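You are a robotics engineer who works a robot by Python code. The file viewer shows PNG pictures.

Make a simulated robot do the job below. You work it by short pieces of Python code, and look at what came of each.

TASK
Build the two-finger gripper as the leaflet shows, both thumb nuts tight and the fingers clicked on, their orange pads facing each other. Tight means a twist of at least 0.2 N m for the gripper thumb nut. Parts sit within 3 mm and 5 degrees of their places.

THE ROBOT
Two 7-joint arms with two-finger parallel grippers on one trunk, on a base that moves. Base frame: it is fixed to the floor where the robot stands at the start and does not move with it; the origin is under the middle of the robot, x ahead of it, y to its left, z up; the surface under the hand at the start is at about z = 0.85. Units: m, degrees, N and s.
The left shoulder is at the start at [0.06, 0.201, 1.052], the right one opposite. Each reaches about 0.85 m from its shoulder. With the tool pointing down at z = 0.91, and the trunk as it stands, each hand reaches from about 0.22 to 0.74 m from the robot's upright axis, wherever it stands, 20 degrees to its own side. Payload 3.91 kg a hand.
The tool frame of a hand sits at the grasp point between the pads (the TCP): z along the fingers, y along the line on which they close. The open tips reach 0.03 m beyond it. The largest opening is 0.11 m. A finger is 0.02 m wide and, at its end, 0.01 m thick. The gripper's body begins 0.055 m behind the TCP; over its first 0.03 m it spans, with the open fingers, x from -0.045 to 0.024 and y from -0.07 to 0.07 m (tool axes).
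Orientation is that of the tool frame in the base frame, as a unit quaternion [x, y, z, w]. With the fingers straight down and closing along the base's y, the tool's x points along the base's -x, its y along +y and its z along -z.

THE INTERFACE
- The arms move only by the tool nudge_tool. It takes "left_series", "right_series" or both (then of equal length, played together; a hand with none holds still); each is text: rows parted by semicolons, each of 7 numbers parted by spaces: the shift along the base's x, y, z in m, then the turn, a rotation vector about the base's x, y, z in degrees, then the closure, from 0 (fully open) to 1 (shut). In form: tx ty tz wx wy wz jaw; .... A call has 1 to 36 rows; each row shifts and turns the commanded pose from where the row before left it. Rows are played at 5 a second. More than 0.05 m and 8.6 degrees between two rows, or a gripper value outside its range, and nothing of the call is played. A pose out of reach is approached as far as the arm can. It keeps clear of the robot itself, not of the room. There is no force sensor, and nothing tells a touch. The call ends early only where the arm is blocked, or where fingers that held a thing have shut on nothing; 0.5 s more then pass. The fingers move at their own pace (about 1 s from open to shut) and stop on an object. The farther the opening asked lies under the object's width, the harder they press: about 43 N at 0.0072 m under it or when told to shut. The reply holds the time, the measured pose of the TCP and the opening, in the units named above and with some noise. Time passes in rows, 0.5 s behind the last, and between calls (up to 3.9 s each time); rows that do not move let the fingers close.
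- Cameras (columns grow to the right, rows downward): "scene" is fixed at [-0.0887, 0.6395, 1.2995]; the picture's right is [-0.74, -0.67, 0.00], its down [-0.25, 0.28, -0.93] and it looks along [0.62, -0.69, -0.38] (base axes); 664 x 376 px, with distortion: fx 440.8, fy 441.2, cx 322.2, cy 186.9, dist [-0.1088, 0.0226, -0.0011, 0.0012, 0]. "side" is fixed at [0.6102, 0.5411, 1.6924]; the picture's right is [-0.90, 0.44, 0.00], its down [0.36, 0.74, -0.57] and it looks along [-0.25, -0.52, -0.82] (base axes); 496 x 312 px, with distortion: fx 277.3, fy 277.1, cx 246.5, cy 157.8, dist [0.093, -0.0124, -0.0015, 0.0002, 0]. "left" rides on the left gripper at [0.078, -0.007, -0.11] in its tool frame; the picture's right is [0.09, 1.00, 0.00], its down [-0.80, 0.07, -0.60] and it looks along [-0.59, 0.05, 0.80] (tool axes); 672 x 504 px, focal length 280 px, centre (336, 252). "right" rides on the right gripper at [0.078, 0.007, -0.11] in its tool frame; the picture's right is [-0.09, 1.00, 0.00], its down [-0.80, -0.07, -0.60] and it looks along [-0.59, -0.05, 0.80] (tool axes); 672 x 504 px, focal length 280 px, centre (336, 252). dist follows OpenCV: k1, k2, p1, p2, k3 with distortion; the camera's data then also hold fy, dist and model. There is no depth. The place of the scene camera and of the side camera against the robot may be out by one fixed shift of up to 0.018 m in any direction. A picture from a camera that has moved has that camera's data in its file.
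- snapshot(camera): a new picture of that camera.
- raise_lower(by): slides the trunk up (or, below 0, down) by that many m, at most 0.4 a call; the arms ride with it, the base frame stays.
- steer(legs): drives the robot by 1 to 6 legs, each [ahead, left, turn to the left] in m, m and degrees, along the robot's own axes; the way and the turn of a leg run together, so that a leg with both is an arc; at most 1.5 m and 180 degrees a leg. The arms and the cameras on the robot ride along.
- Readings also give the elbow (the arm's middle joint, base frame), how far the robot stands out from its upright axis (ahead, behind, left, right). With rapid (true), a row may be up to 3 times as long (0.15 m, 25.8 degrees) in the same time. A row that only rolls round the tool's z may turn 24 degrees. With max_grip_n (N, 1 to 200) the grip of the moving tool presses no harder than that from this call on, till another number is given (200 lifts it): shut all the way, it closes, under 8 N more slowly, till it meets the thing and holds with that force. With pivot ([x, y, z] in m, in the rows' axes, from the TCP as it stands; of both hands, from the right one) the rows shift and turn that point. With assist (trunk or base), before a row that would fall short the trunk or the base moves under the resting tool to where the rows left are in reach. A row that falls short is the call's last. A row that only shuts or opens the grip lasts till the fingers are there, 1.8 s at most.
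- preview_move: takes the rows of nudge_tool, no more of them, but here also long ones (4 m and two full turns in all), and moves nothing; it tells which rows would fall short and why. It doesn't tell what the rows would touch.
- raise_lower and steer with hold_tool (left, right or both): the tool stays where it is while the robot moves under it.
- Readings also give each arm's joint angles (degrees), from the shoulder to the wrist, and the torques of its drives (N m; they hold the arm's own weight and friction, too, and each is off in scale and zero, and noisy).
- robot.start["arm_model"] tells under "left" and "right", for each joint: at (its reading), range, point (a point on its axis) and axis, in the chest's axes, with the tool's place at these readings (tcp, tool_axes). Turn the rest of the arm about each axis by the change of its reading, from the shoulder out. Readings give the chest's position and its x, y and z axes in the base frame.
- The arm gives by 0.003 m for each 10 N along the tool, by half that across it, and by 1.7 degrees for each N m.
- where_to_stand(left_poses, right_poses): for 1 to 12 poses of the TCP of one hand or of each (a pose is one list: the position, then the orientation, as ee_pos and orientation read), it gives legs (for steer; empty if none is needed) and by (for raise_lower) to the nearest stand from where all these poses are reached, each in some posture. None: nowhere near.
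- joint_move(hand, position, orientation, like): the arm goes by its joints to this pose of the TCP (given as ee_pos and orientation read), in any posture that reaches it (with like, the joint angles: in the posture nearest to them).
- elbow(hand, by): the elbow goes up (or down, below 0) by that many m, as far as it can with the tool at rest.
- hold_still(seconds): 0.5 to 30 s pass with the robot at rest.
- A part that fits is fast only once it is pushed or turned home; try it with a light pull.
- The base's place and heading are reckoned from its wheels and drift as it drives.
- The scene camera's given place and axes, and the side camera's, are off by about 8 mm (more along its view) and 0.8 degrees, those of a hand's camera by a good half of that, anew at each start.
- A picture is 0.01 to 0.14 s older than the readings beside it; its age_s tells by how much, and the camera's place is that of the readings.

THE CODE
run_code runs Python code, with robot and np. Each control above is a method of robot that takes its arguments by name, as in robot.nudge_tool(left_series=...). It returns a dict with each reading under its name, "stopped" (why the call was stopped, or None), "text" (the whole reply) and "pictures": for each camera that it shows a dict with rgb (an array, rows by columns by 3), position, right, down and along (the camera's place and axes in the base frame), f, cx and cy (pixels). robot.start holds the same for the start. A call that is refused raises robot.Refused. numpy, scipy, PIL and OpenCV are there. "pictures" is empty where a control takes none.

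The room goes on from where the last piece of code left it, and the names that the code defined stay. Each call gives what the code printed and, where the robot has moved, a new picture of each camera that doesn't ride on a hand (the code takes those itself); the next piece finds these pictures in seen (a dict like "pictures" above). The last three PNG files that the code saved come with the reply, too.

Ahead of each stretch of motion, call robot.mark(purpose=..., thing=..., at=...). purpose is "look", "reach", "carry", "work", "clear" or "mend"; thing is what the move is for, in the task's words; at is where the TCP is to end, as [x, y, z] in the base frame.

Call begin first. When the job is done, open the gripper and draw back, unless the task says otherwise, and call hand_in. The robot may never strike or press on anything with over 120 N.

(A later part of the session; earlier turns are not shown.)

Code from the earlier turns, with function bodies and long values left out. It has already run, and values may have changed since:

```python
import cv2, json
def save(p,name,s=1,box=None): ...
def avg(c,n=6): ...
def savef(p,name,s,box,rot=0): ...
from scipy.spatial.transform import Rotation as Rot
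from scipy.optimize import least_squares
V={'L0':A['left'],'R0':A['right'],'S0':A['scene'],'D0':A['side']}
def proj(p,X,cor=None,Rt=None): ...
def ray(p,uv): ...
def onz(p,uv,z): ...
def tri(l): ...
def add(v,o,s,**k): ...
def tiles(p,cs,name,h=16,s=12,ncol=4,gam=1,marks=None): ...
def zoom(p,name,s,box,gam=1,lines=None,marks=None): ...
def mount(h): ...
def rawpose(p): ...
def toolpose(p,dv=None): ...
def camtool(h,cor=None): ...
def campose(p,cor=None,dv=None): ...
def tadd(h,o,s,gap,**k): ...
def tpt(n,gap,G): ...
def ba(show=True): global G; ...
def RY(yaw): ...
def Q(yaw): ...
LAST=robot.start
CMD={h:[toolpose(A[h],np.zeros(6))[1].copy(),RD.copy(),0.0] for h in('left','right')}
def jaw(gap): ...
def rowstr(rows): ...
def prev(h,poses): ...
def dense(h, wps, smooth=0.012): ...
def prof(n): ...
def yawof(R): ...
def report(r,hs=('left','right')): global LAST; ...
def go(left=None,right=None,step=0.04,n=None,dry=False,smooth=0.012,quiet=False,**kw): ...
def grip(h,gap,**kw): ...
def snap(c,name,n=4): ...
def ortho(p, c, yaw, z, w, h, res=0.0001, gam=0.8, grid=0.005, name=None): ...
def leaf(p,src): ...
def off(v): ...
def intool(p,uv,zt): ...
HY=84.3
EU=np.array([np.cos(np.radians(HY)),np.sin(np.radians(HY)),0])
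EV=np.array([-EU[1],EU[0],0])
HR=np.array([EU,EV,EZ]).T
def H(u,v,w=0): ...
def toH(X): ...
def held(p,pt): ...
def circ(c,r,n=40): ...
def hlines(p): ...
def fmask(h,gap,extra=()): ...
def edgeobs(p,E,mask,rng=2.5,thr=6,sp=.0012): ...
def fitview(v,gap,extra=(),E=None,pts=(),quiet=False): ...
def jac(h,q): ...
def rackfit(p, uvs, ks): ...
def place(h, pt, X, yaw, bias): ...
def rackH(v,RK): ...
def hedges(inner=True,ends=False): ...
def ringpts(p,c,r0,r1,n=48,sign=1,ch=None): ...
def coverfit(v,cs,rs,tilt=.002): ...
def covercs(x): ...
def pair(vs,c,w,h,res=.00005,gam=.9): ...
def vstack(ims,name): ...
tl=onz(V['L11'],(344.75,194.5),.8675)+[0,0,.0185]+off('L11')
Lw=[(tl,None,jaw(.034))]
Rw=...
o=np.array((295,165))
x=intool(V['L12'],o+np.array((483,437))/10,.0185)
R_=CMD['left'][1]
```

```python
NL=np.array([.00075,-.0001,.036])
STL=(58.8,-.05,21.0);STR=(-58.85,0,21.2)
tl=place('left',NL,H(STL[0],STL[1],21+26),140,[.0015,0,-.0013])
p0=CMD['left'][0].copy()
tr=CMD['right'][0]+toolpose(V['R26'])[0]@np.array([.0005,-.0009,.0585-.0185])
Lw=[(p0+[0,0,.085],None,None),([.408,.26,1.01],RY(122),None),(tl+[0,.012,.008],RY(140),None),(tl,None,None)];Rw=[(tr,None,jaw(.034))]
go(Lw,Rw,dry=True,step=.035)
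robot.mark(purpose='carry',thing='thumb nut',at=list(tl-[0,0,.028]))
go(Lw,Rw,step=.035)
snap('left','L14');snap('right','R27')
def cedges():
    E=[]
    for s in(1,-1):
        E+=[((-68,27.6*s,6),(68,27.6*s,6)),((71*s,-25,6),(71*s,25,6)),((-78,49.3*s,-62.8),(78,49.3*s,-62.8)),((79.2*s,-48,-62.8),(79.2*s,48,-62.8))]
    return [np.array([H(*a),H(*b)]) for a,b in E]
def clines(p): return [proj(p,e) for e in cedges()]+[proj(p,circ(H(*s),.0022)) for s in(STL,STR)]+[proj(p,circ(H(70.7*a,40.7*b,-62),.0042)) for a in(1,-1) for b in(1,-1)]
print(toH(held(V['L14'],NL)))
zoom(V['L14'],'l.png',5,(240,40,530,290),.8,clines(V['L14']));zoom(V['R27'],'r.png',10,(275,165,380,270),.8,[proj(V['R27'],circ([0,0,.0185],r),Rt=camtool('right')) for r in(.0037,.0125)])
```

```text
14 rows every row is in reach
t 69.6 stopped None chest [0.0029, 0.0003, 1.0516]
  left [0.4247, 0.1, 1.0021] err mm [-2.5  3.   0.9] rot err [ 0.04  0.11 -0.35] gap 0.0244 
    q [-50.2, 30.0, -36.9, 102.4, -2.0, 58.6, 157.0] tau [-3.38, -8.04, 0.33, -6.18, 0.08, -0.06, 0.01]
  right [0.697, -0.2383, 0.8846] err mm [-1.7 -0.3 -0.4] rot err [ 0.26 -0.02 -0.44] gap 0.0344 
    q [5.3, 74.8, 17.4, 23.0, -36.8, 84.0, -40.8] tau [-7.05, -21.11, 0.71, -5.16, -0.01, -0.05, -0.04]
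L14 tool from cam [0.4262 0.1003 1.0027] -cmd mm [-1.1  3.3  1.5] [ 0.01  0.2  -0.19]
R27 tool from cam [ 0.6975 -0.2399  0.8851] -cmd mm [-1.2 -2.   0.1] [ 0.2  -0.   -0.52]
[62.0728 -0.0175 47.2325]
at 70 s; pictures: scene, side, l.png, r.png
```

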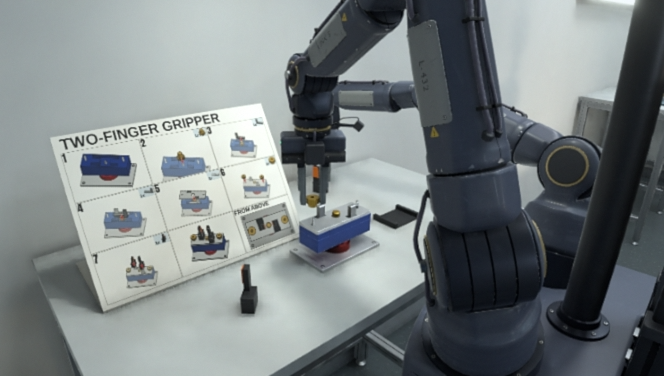

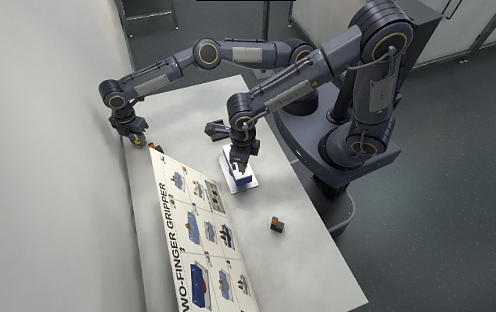

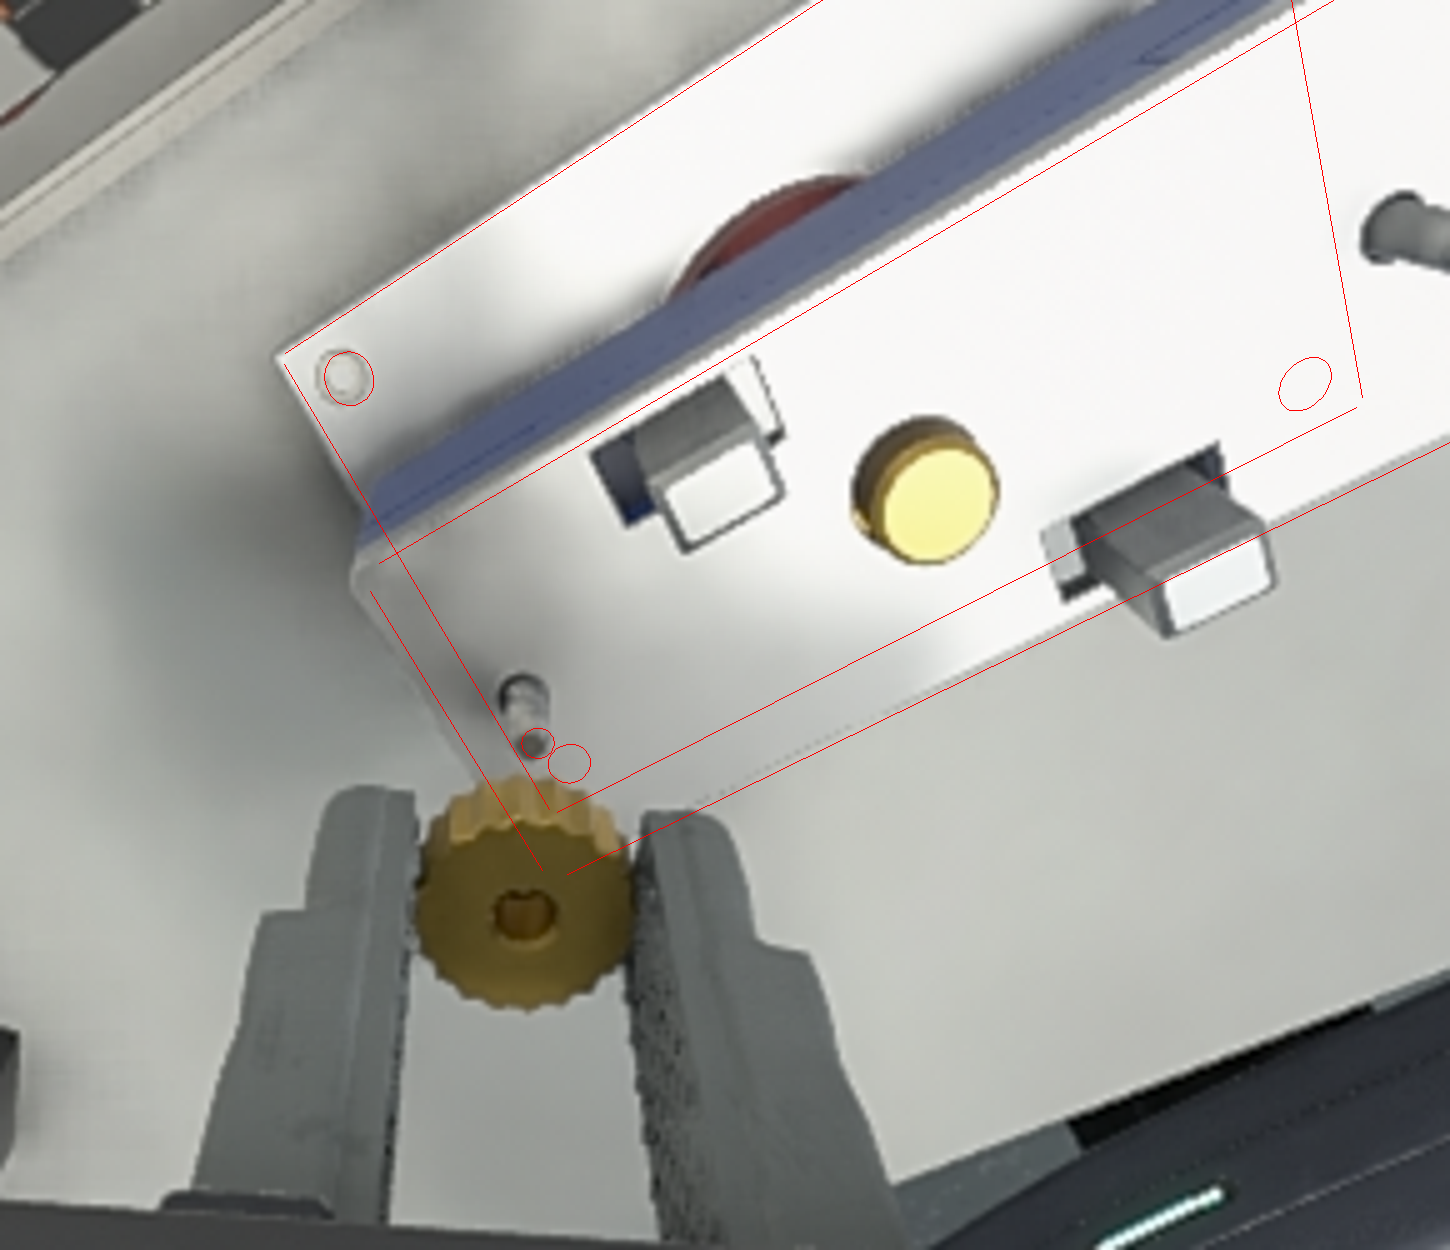

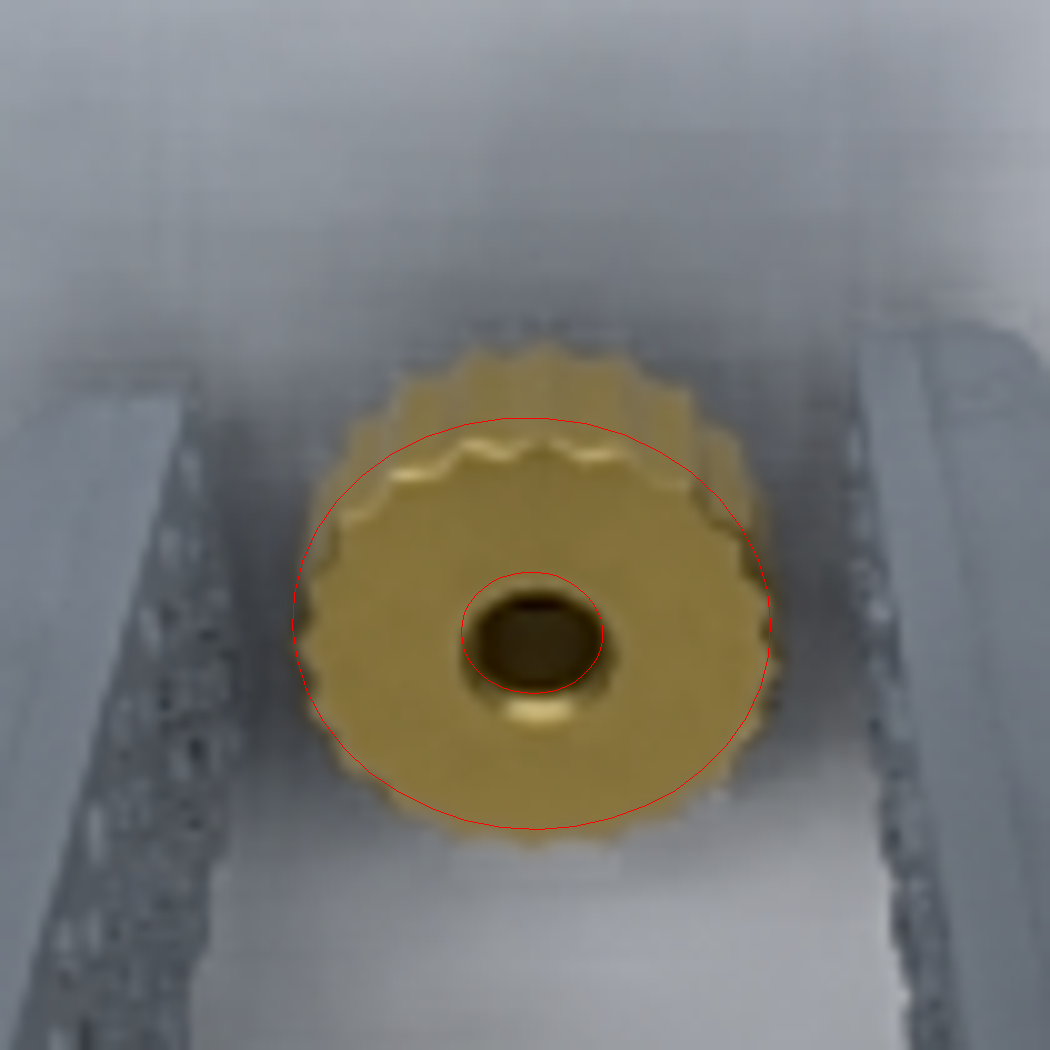

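```python
def fitpts(v,pts,quiet=False):
    p=V[v];X=np.array([a for a,b in pts]);U=np.array([b for a,b in pts])
    f=lambda dv:np.r_[((proj(p,X,Rt=campose(p,None,dv))-U)/.25).ravel(),dv[:3]/.0008,dv[3:]/.001]
    s=least_squares(f,np.zeros(6),loss='soft_l1',x_scale=.001);p['dv']=s.x
    if not quiet: print(v,'dv',(s.x[:3]*1000).round(2),np.degrees(s.x[3:]).round(2),'res',(np.linalg.norm(s.fun[:-6].reshape(-1,2),axis=1)*.25).round(1))
def track(ref,v,feats):
    V[v]['dv']=np.zeros(6);res=.0002
    for it in range(2):
        pts=[];qs=[]
        for X,w in feats:
            a=np.array(ortho(V[ref],X,HY,X[2],w,w,res,1,0)).astype(np.float32);b=np.array(ortho(V[v],X,HY,X[2],w+.006,w+.006,res,1,0)).astype(np.float32)
            m=cv2.matchTemplate(b,a,cv2.TM_CCOEFF_NORMED);j,i=np.unravel_index(m.argmax(),m.shape);qs.append(round(float(m.max()),2))
            if m.max()<.75 or not(0<i<30 and 0<j<30): continue
            di=.5*(m[j,i-1]-m[j,i+1])/(m[j,i-1]-2*m[j,i]+m[j,i+1]);dj=.5*(m[j-1,i]-m[j+1,i])/(m[j-1,i]-2*m[j,i]+m[j+1,i])
            pts.append((X,proj(V[v],X+EU*(i+di-15)*res-EV*(j+dj-15)*res)))
        fitpts(v,pts,it==0)
    print('match',qs)
o=np.array((240,40))
fitpts('L14',[(H(*a),o+np.array(b)/5) for a,b in[(STL,(531,746)),(STL,(531,746)),((-.3,0,14.6),(936,503)),((23.3,-19.8,30),(719,496)),((-24.3,19.8,30),(1215,586)),((70.7,-40.7,-62),(344,377)),((35.6,-25.2,6),(589,450)),((35.6,-14,6),(627,528))]])
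NL=intool(V['L14'],(345,223.2),.0185)+[0,0,.0175];print(NL)
e=toH(held(V['L14'],NL));print(e)
FL=[(H(-.3,0,14.6),.016),(H(23.3,-19.8,30),.014),(H(-24.3,19.8,30),.014),(H(72,-42,-62),.016),(H(36,-14,6),.006),(H(-12,25,6),.005),(H(12,-14,6),.005)]
tl=CMD['left'][0]+HR@(np.array([STL[0],STL[1],24])-e)/1000
go(left=[(tl,None,None)],step=.009)
snap('left','L15');track('L14','L15',FL);e=toH(held(V['L15'],NL));print(e)
zoom(V['L15'],'l.png',5,(240,40,530,290),.8,clines(V['L15']))
```

```text
L14 dv [-0.73 -0.92  0.77] [ 0.    0.02 -0.03] res [1.2 1.2 0.3 0.8 0.1 0.3 0.7 0.5]
[ 0.0013 -0.      0.036 ]
[60.7026  0.1894 48.0015]
t 71.2 stopped None chest [0.0029, 0.0003, 1.0516]
  left [0.4251, 0.0963, 0.9789] err mm [-2.2  1.2  1.7] rot err [ 0.04  0.11 -0.5 ] gap 0.0244 
    q [-48.8, 32.7, -36.1, 104.0, -0.8, 54.5, 156.4] tau [-3.79, -8.82, 0.06, -5.73, 0.02, -0.16, 0.05]
L15 tool from cam [0.4273 0.0969 0.9782] -cmd mm [0.  1.8 1. ] [ 0.03  0.09 -0.37]
L15 dv [-1.19 -1.22  1.09] [-0.01  0.02  0.05] res [0.2 0.2 0.2 0.3 0.1 0.2 0.1]
match [0.98, 0.95, 0.98, 0.96, 0.99, 0.99, 0.97]
[57.1463 -0.9317 23.8176]
at 71 s; pictures: scene, side, l.png
```

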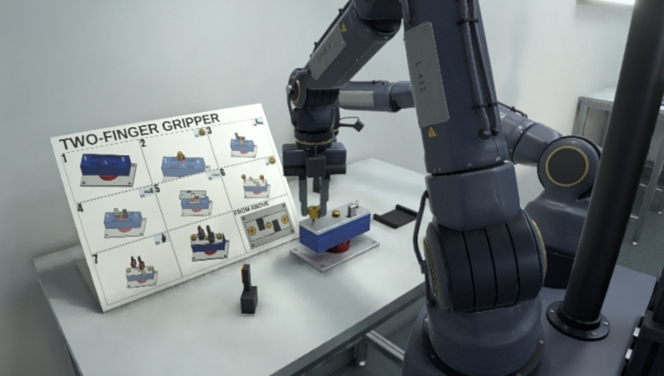

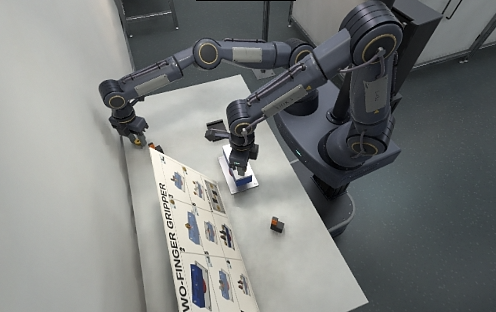

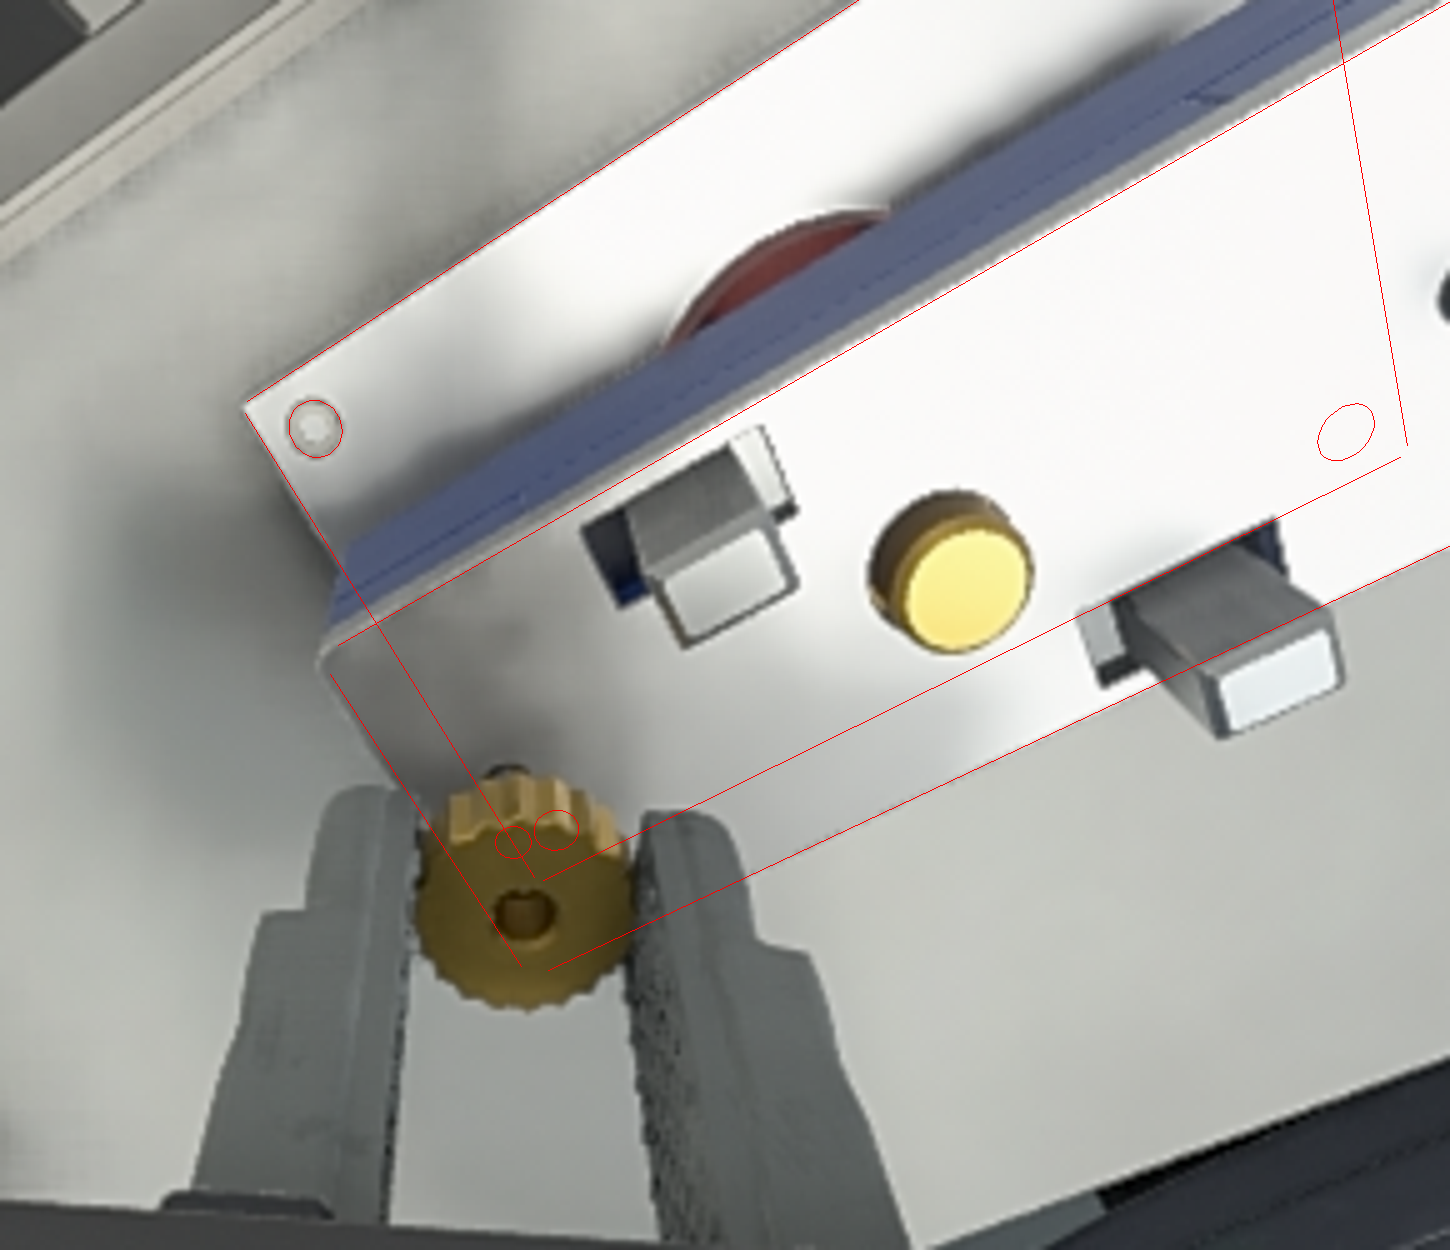

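```python
s17=proj(V['R17'],H(58.8,-.1,21))
X=tri([('L14',o+np.array((531,746))/5),('R17',s17)]);print(toH(X),proj(V['L14'],X)-(o+np.array((531,746))/5))
print(toH(onz(V['L14'],o+np.array((523,697))/5,H(0,0,6)[2])))
zoom(V['L14'],'l.png',20,(320,165,375,225),.8,[proj(V['L14'],circ(H(58.8,-.05,w),r)) for w,r in((6,.0038),(22,.0022))])
```

```text
[58.6608  0.0337 22.8105] [-0.0369  0.0103]
[59.2324 -0.3664  6.    ]
at 71 s; pictures: l.png
```

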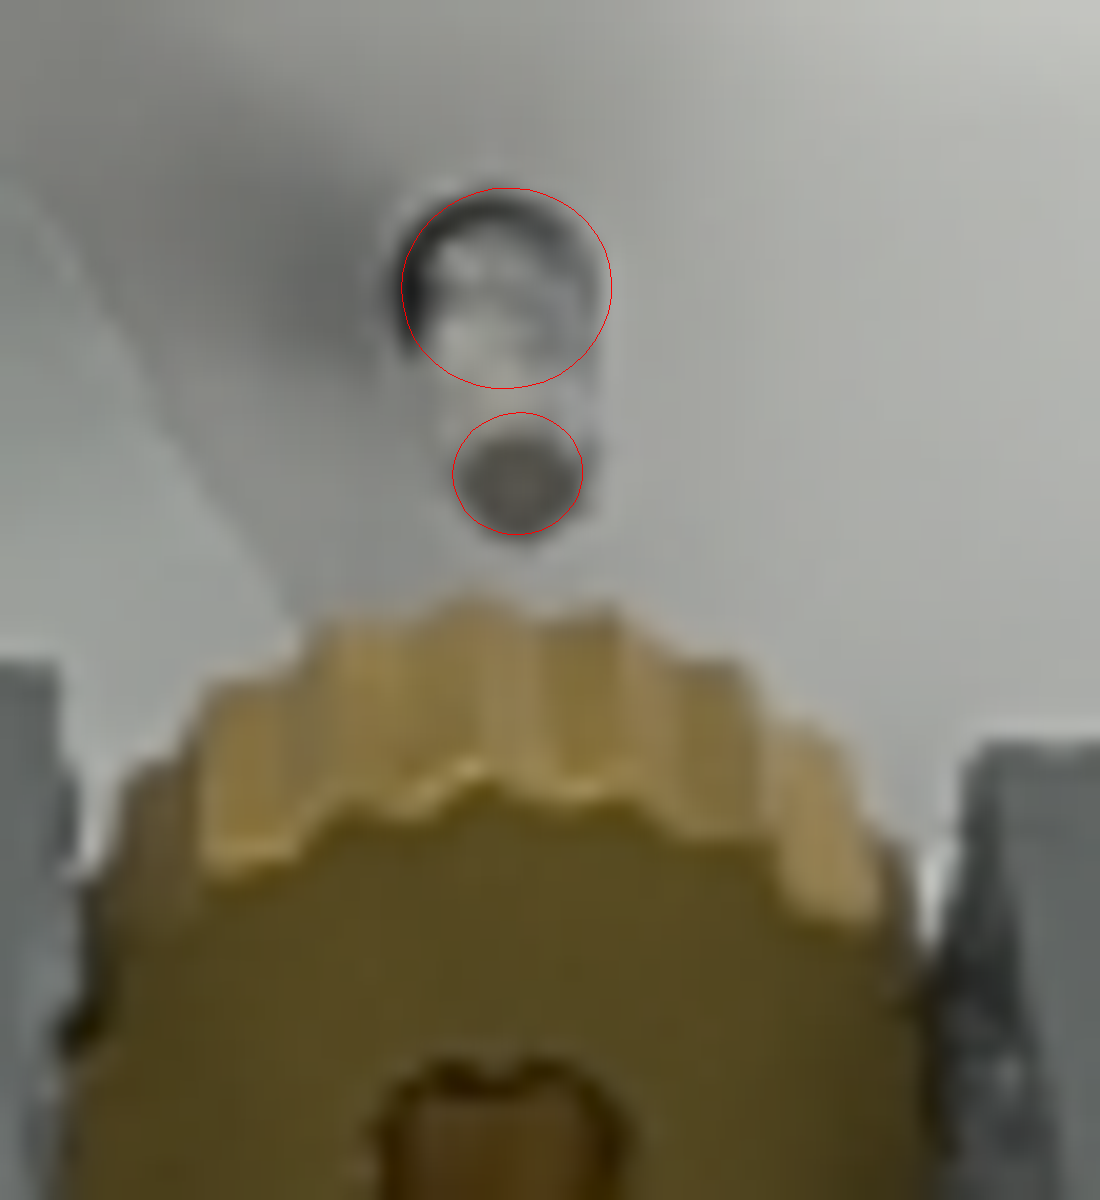

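```python
STL=(58.75,0,22.7);STR=(-58.75,0,22.7)
tl=CMD['left'][0]+HR@(np.array([STL[0],STL[1],23.7])-e)/1000
go(left=[(tl,None,None)],n=2)
snap('left','L16');track('L14','L16',FL);e=toH(held(V['L16'],NL));print(e)
```

```text
t 71.7 stopped None chest [0.0029, 0.0003, 1.0516]
  left [0.4257, 0.0973, 0.9774] err mm [-0.8  0.5  0.3] rot err [ 0.04  0.11 -0.5 ] gap 0.0244 
    q [-48.7, 32.6, -36.2, 104.2, -0.8, 54.3, 156.3] tau [-3.71, -8.72, 0.07, -5.78, 0.04, -0.16, -0.01]
L16 tool from cam [0.426  0.0974 0.9778] -cmd mm [-0.5  0.6  0.7] [-0.05  0.1  -0.4 ]
L16 dv [-0.07 -0.61  0.77] [0.01 0.02 0.07] res [0.2 0.2 0.2 0.3 0.1 0.2 0.1]
match [0.98, 0.96, 0.98, 0.96, 0.99, 0.99, 0.98]
[58.1798 -0.6732 23.0337]
at 72 s; pictures: scene, side
```

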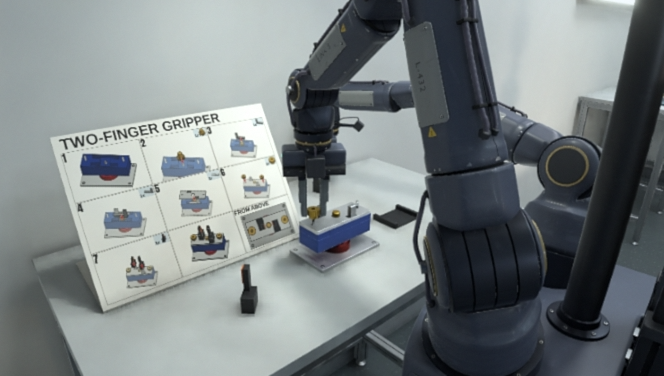

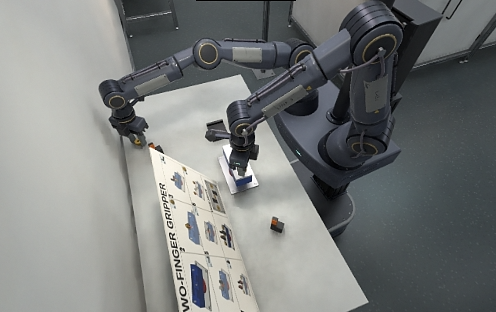

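```python
t1=CMD['left'][0]+HR@(np.array([STL[0],STL[1],e[2]-.2])-e)/1000
go(left=[(t1,None,None),(t1-[0,0,.003],None,None)],n=4,smooth=.0002)
snap('left','L17');track('L14','L17',FL);e=toH(held(V['L17'],NL));print(e)
zoom(V['L17'],'l.png',10,(295,165,400,270),.8,[proj(V['L13'],circ(NL-[0,0,.0175],r),Rt=camtool('left')) for r in(.0037,.0125)])
```

```text
t 73.0 stopped None chest [0.0031, 0.0002, 1.0515]
  left [0.4247, 0.098, 0.9749] err mm [-1.2  0.6  1. ] rot err [-0.11  0.04 -0.5 ] gap 0.0244 
    q [-48.6, 32.7, -36.1, 104.6, -0.7, 53.6, 156.2] tau [-2.68, -8.23, 0.12, -5.13, 0.0, 0.41, -0.04]
L17 tool from cam [0.4248 0.0978 0.9746] -cmd mm [-1.1  0.4  0.8] [-0.11  0.12 -0.32]
L17 dv [ 0.73 -0.54  0.91] [ 0.02 -0.01  0.04] res [0.2 0.1 0.1 0.2 0.2 0.1 0.1]
match [0.98, 0.96, 0.98, 0.95, 0.98, 0.99, 0.98]
[58.5584 -0.2158 20.0569]
at 73 s; pictures: scene, side, l.png
```

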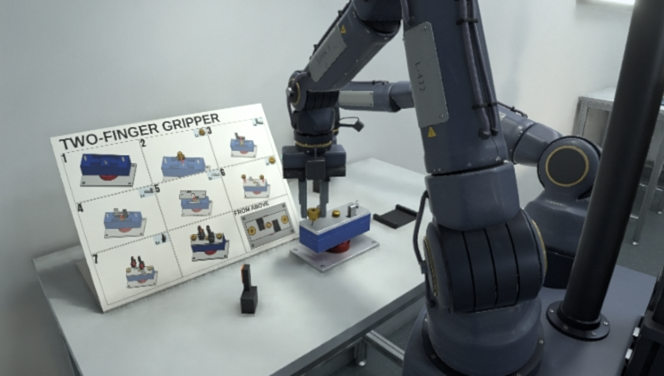

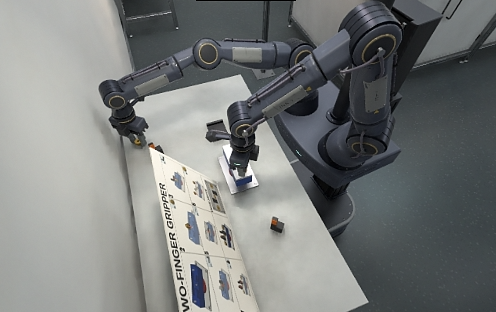

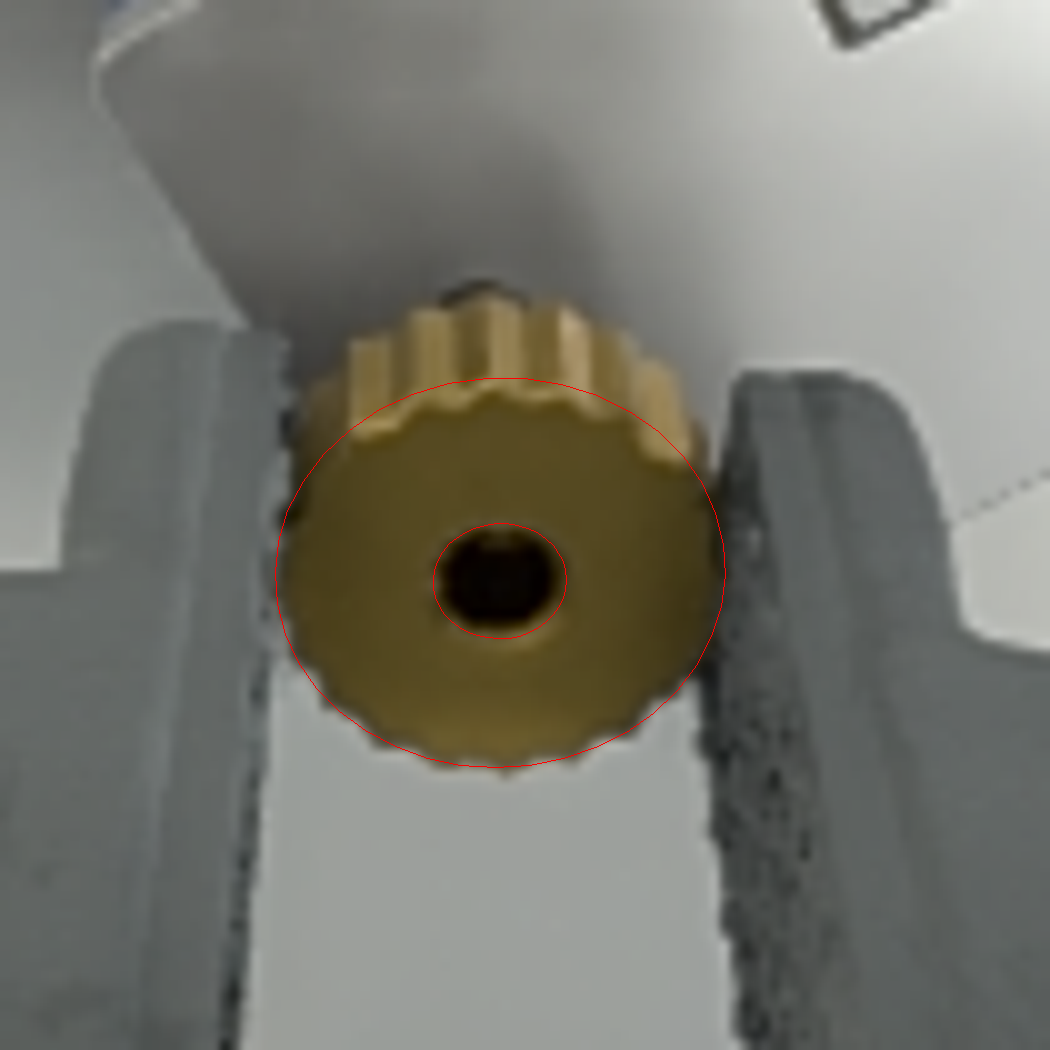

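```python
NL[0]=.0009
zoff=CMD['left'][0][2]*1000-e[2]
for k in range(5):
    go(left=[(CMD['left'][0]-[0,0,.003],None,None)],n=1)
    snap('left','L18');track('L14','L18',FL);e=toH(held(V['L18'],NL));lag=e[2]-(CMD['left'][0][2]*1000-zoff);print(e,'lag',lag)
    if lag>.9: break
zoom(V['L18'],'l.png',10,(295,165,400,270),.8,[proj(V['L13'],circ(NL-[0,0,.0175],r),Rt=camtool('left')) for r in(.0037,.0125)])
zoom(avg('scene',4),'s.png',12,(280,170,380,260))
```

```text
t 73.7 stopped None chest [0.0031, 0.0001, 1.0516]
  left [0.4261, 0.0972, 0.9724] err mm [ 0.2 -0.2  1.5] rot err [-0.15 -0.07 -0.35] gap 0.0244 
    q [-48.5, 32.8, -36.1, 104.9, -0.7, 53.1, 156.1] tau [-2.59, -7.4, 0.26, -4.22, 0.04, 0.57, -0.02]
L18 tool from cam [0.426  0.0977 0.9732] -cmd mm [0.1 0.3 2.3] [-0.02 -0.07 -0.26]
L18 dv [-0.64 -0.52  0.77] [-0.02  0.    0.01] res [0.2 0.1 0.1 0.1 0.1 0.1 0.1]
match [0.98, 0.96, 0.98, 0.96, 0.98, 0.99, 0.98]
[58.765   0.1827 18.4848] lag 1.427854053056894
at 74 s; pictures: scene, side, l.png, s.png
```

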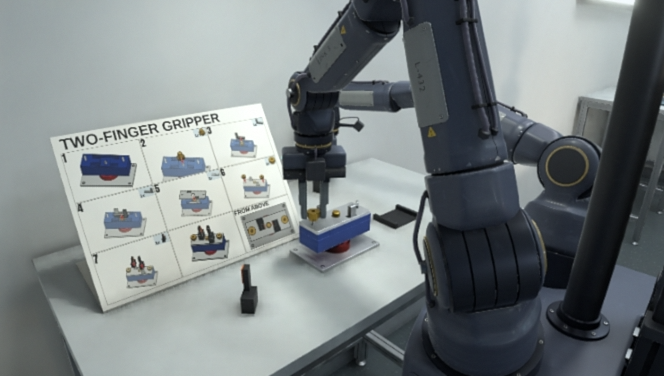

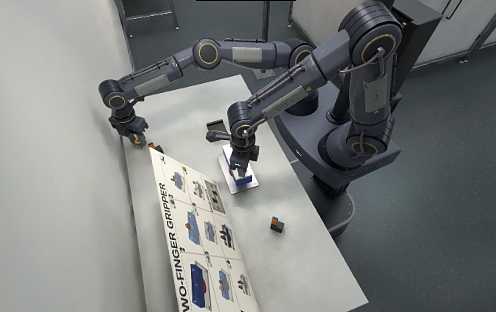

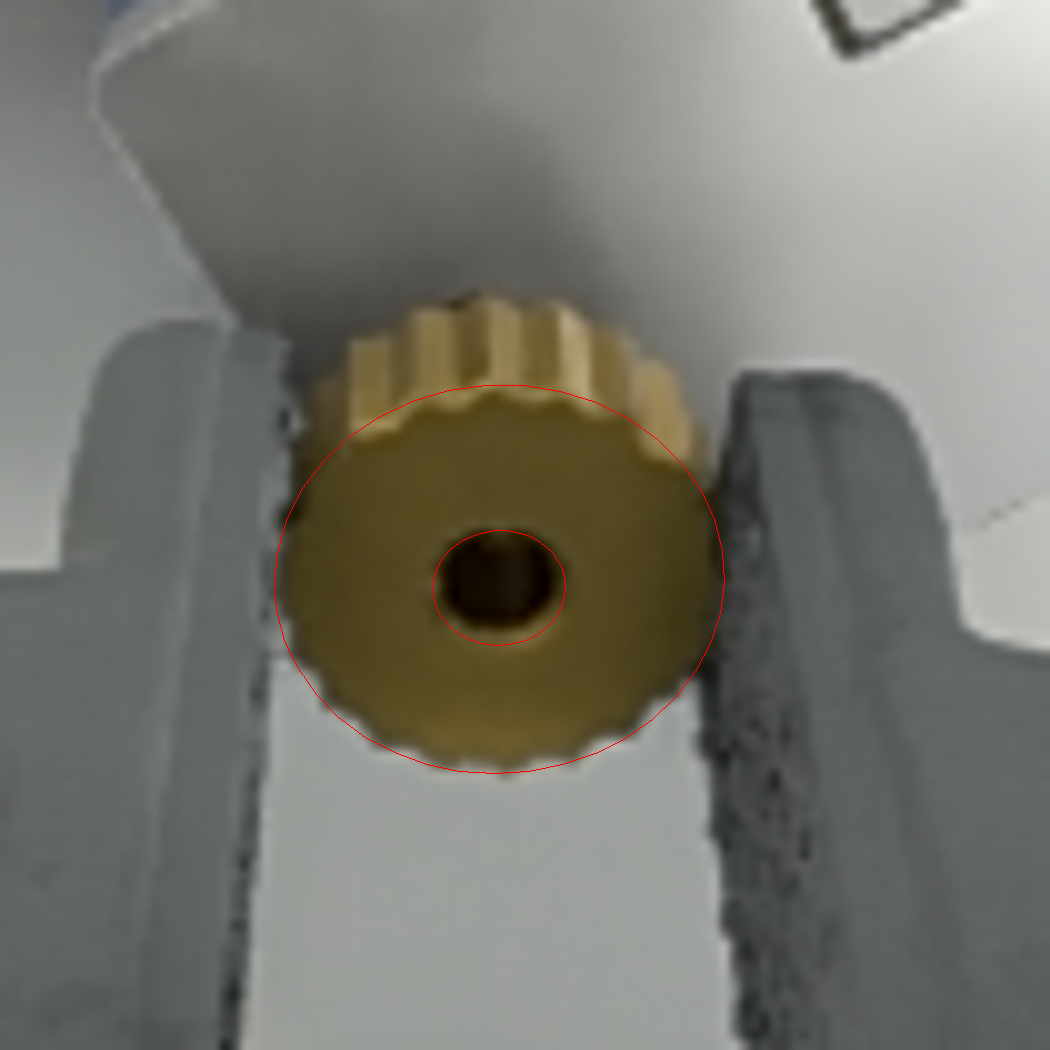

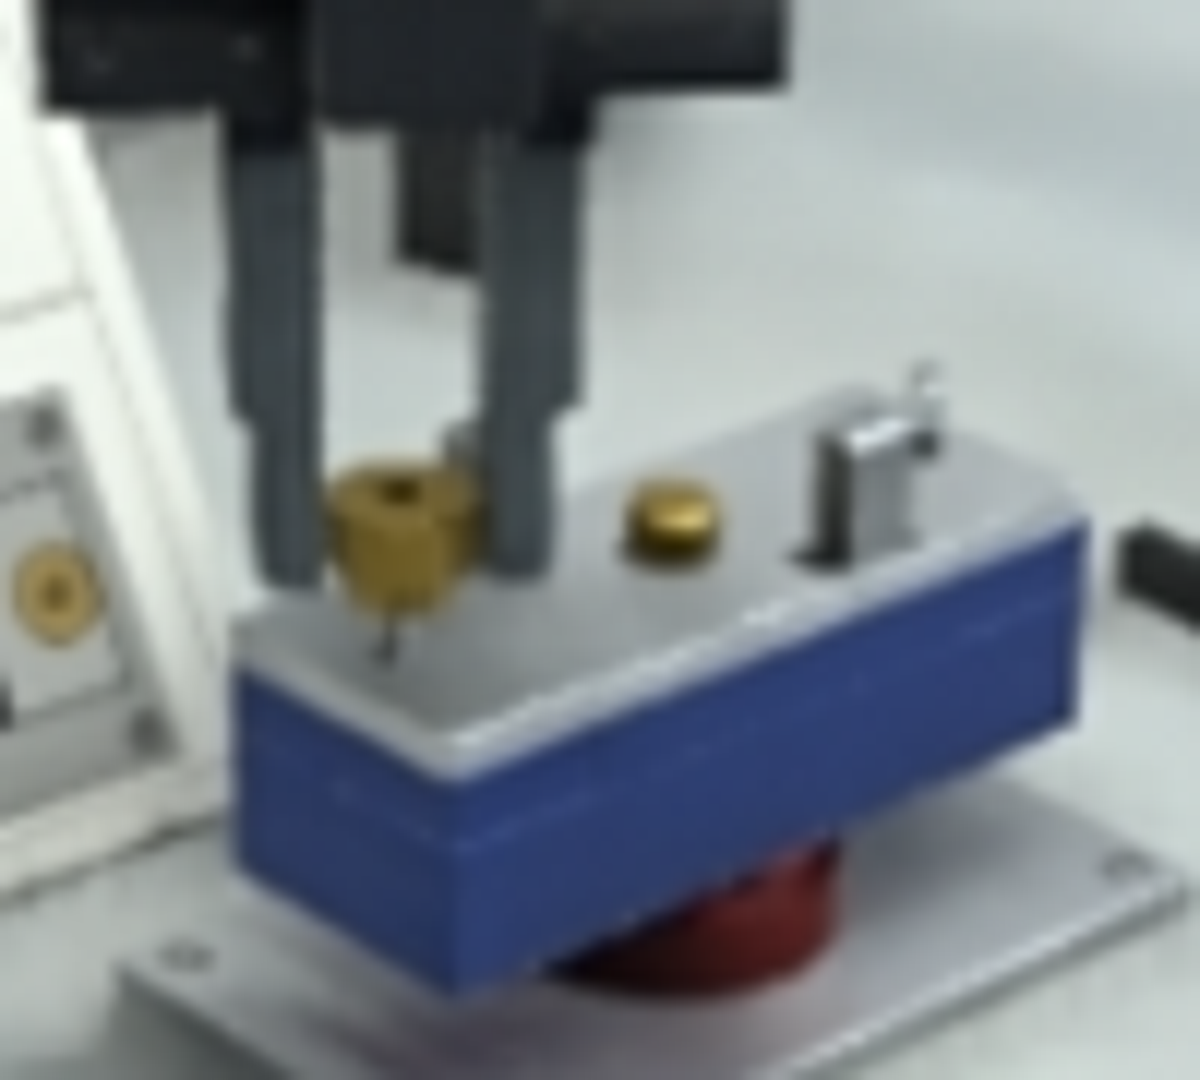

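```python
def turn(h,deg,dz=0,ecc=(0,0),j=None,dry=False,maxd=24,quiet=False,dxy=(0,0),**kw):
    p,R,j0=CMD[h];j=j0 if j is None else j;n=int(np.ceil(abs(deg)/maxd-1e-9));e=np.array([ecc[0],ecc[1],0]);c=p+R@e;rows=[]
    for i in range(1,n+1):
        S=Rot.from_euler('z',deg/n,degrees=True).as_matrix()@R;q=c+np.array([dxy[0],dxy[1],dz])*i/n-S@e
        rows.append(list(q-p)+[0,0,deg/n,j]);p,R=q,S
    a={h+'_series':rowstr(rows)}
    if dry: t=robot.preview_move(**a)['text'];print(t);return t
    r=robot.nudge_tool(**a,**kw);CMD[h]=[p,R,j]
    if not quiet or r['stopped']: report(r,[h])
    if r['stopped']: print(r['text'])
    return r
t=turn('left',-310,-.0015,NL[:2],dry=True)
assert t=='every row is in reach'
robot.mark(purpose='work',thing='thumb nut',at=list(CMD['left'][0]-[0,0,.011]))
r=turn('left',-310,-.0015,NL[:2])
snap('left','L19');print(toH(held(V['L19'],NL)))
zoom(V['L19'],'l.png',4,(200,60,600,310),.8,clines(V['L19']))
zoom(avg('scene',4),'s.png',12,(280,170,380,260))
```

```text
every row is in reach
t 76.7 stopped None chest [0.0033, 0.0004, 1.0516]
  left [0.4242, 0.0971, 0.9715] err mm [-1.5  0.4  2.1] rot err [-0.09 -0.24 -0.48] gap 0.0244 
    q [2.4, 31.8, 31.1, 105.0, -38.8, 62.8, -121.5] tau [-3.51, -10.94, 3.3, -4.59, 0.1, 0.78, 0.0]
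L19 tool from cam [0.4254 0.0983 0.9709] -cmd mm [-0.4  1.7  1.5] [-0.06 -0.02 -0.34]
[60.6694  0.2555 15.3992]
at 77 s; pictures: scene, side, l.png, s.png
```

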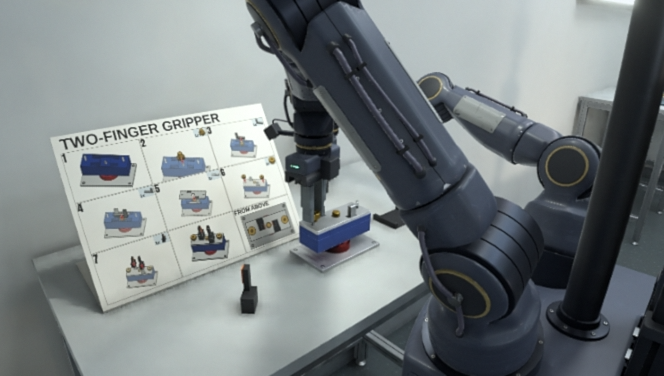

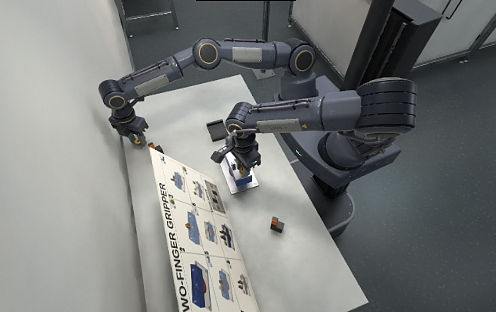

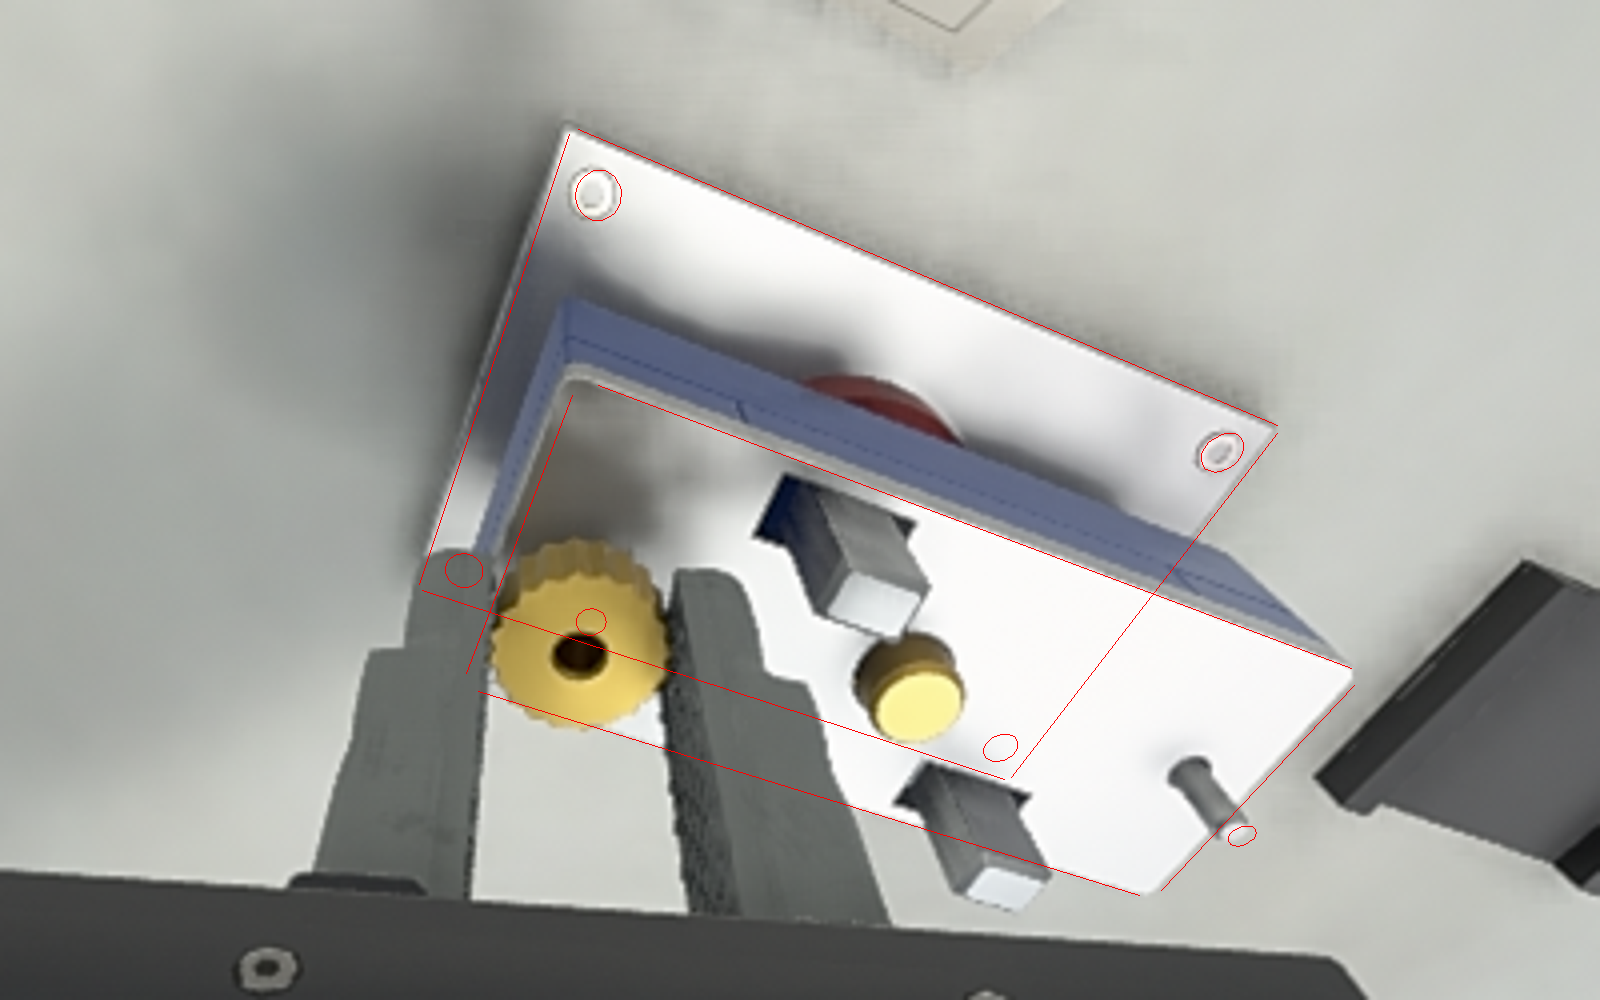

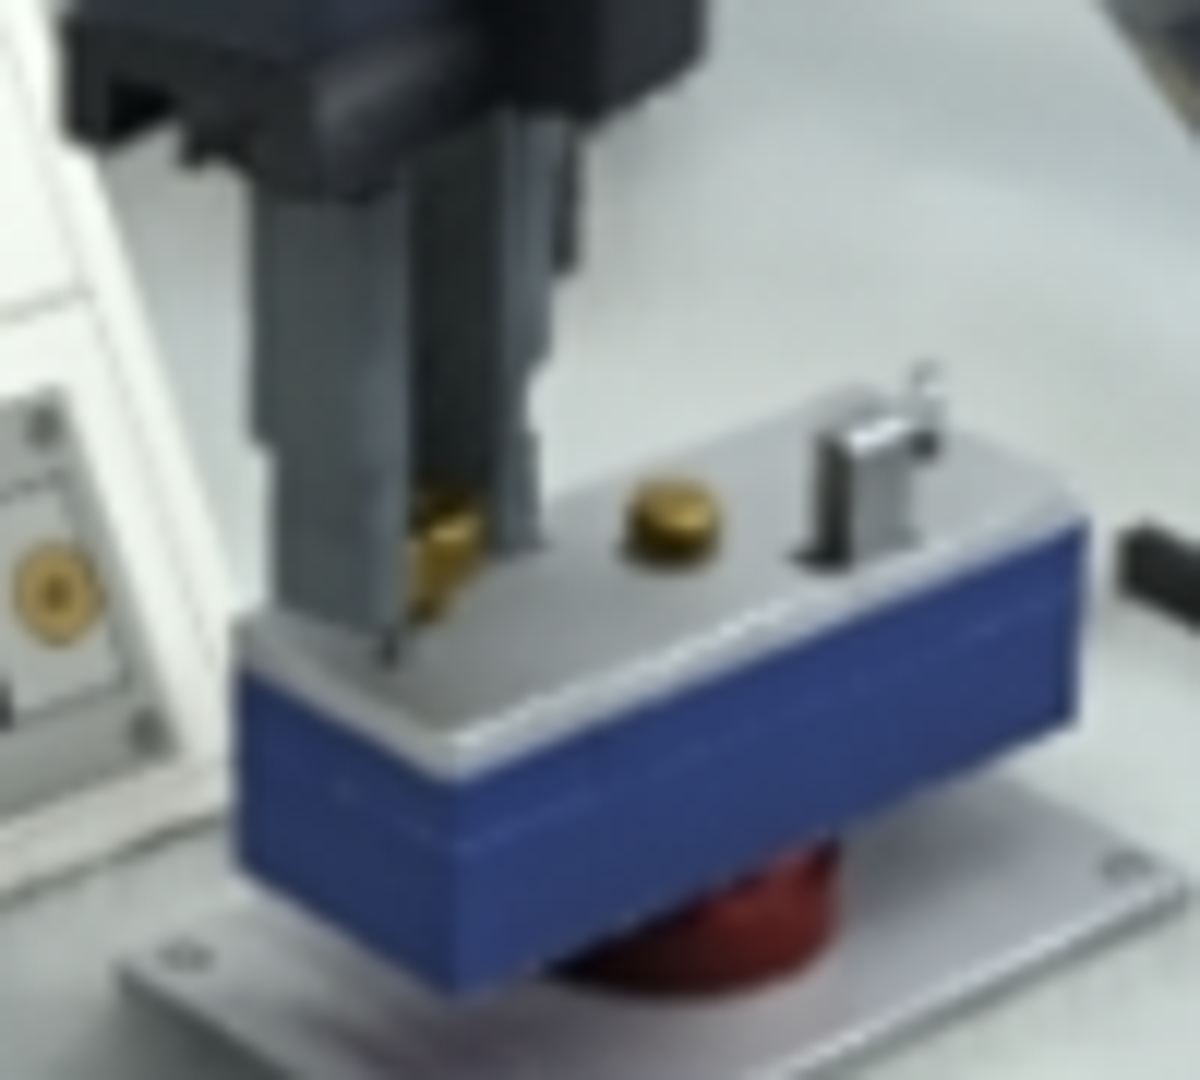

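```python
o=np.array((200,60))
fitpts('L19',[(H(*a),o+np.array(b)/4) for a,b in[((-.3,0,14.6),(917,705)),((23.3,-19.8,30),(874,602)),((-24.3,19.8,30),(1005,887)),((70.7,-40.7,-62),(592,192)),((-70.7,-40.7,-62),(1218,451)),((35.6,-25.2,6),(785,471)),((35.6,-14,6),(751,537)),(STR,(1234,826))]])
print(toH(held(V['L19'],NL)),toH(CMD['left'][0]+CMD['left'][1]@NL))
print(LAST['text'])
```

```text
L19 dv [-0.11 -1.26  0.89] [ 0.02  0.   -0.02] res [0.5 0.3 0.5 0.1 0.7 0.1 0.3 1.2]
[59.4148  0.2435 16.2928] [59.0825 -0.2647 13.8808]
time_s: 76.7
left_ee_pos: [0.4242, 0.0971, 0.9715]
left_orientation: [0.997, 0.083, 0.002, 0.001]
left_finger_gap: 0.0244
left_joint angles: [2.4, 31.8, 31.1, 105.0, -38.8, 62.8, -121.5]
left_joint torques: [-3.51, -10.94, 3.3, -4.59, 0.1, 0.78, 0.0]
left_elbow: [0.2372, 0.3039, 1.3158]
right_ee_pos: [0.6972, -0.2383, 0.8846]
right_orientation: [-0.379, 0.925, 0.002, 0.001]
right_finger_gap: 0.0344
right_joint angles: [5.3, 74.7, 17.4, 23.2, -36.8, 84.0, -40.8]
right_joint torques: [-6.99, -21.69, 0.71, -4.96, -0.03, -0.05, -0.02]
right_elbow: [0.3836, -0.2582, 1.1263]
left joints allow a turn about the tool's z of: [70.0, -360.0]
trunk travel left (down, up): [-0.496, 0.094]
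robot x, y, heading: [0.0015, 0.0013, 0.1]
stands out: [0.754, 0.287, 0.381, 0.331]
chest position: [0.0033, 0.0004, 1.0516]
chest axes: [[1.0, -0.0001, -0.003], [0.0001, 1.0, 0.0003], [0.003, -0.0003, 1.0]]
at 77 s; pictures: none, as the robot has not moved
```

```python
grip('left',.031)
c=CMD['left'][1]@np.array([NL[0],NL[1],0])
r=turn('left',310,.0007,dxy=c[:2])
snap('left','L20');track('L14','L20',FL);print('tcp',toH(held(V['L20'],[0,0,.036])))
def nutlines(p,st,w): return [proj(p,circ(H(st[0],st[1],w+17.5),r)) for r in(.0037,.0125)]
zoom(V['L20'],'l.png',10,(295,165,400,270),.8,nutlines(V['L20'],STL,16.3))
zoom(avg('scene',4),'s.png',12,(280,170,380,260))
```

```text
t 77.6 stopped None chest [0.003, 0.0006, 1.0516]
  left [0.4248, 0.0987, 0.9711] err mm [-0.9  2.   1.7] rot err [ 0.01 -0.11 -0.02] gap 0.0306 
    q [2.4, 31.8, 30.9, 105.0, -38.7, 62.8, -121.2] tau [-3.61, -11.2, 3.67, -5.24, 0.11, -0.03, -0.01]
t 80.6 stopped None chest [0.0028, 0.0001, 1.0516]
  left [0.4255, 0.0971, 0.9736] err mm [-1.1  0.2  3.5] rot err [0.   0.   0.23] gap 0.0306 
    q [-49.8, 33.6, -38.0, 104.6, 0.7, 53.2, 155.5] tau [-3.01, -7.9, -0.18, -5.71, -0.01, -0.19, 0.04]
L20 tool from cam [0.4261 0.0973 0.9719] -cmd mm [-0.5  0.4  1.8] [0.03 0.   0.26]
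L20 dv [-0.21 -0.42  1.59] [ 0.01 -0.01  0.02] res [0.2 0.1 0.1 0.1 0.  0.2 0. ]
match [0.98, 0.95, 0.98, 0.96, 0.98, 0.99, 0.98]
tcp [59.0589  0.4694 18.017 ]
at 81 s; pictures: scene, side, l.png, s.png
```

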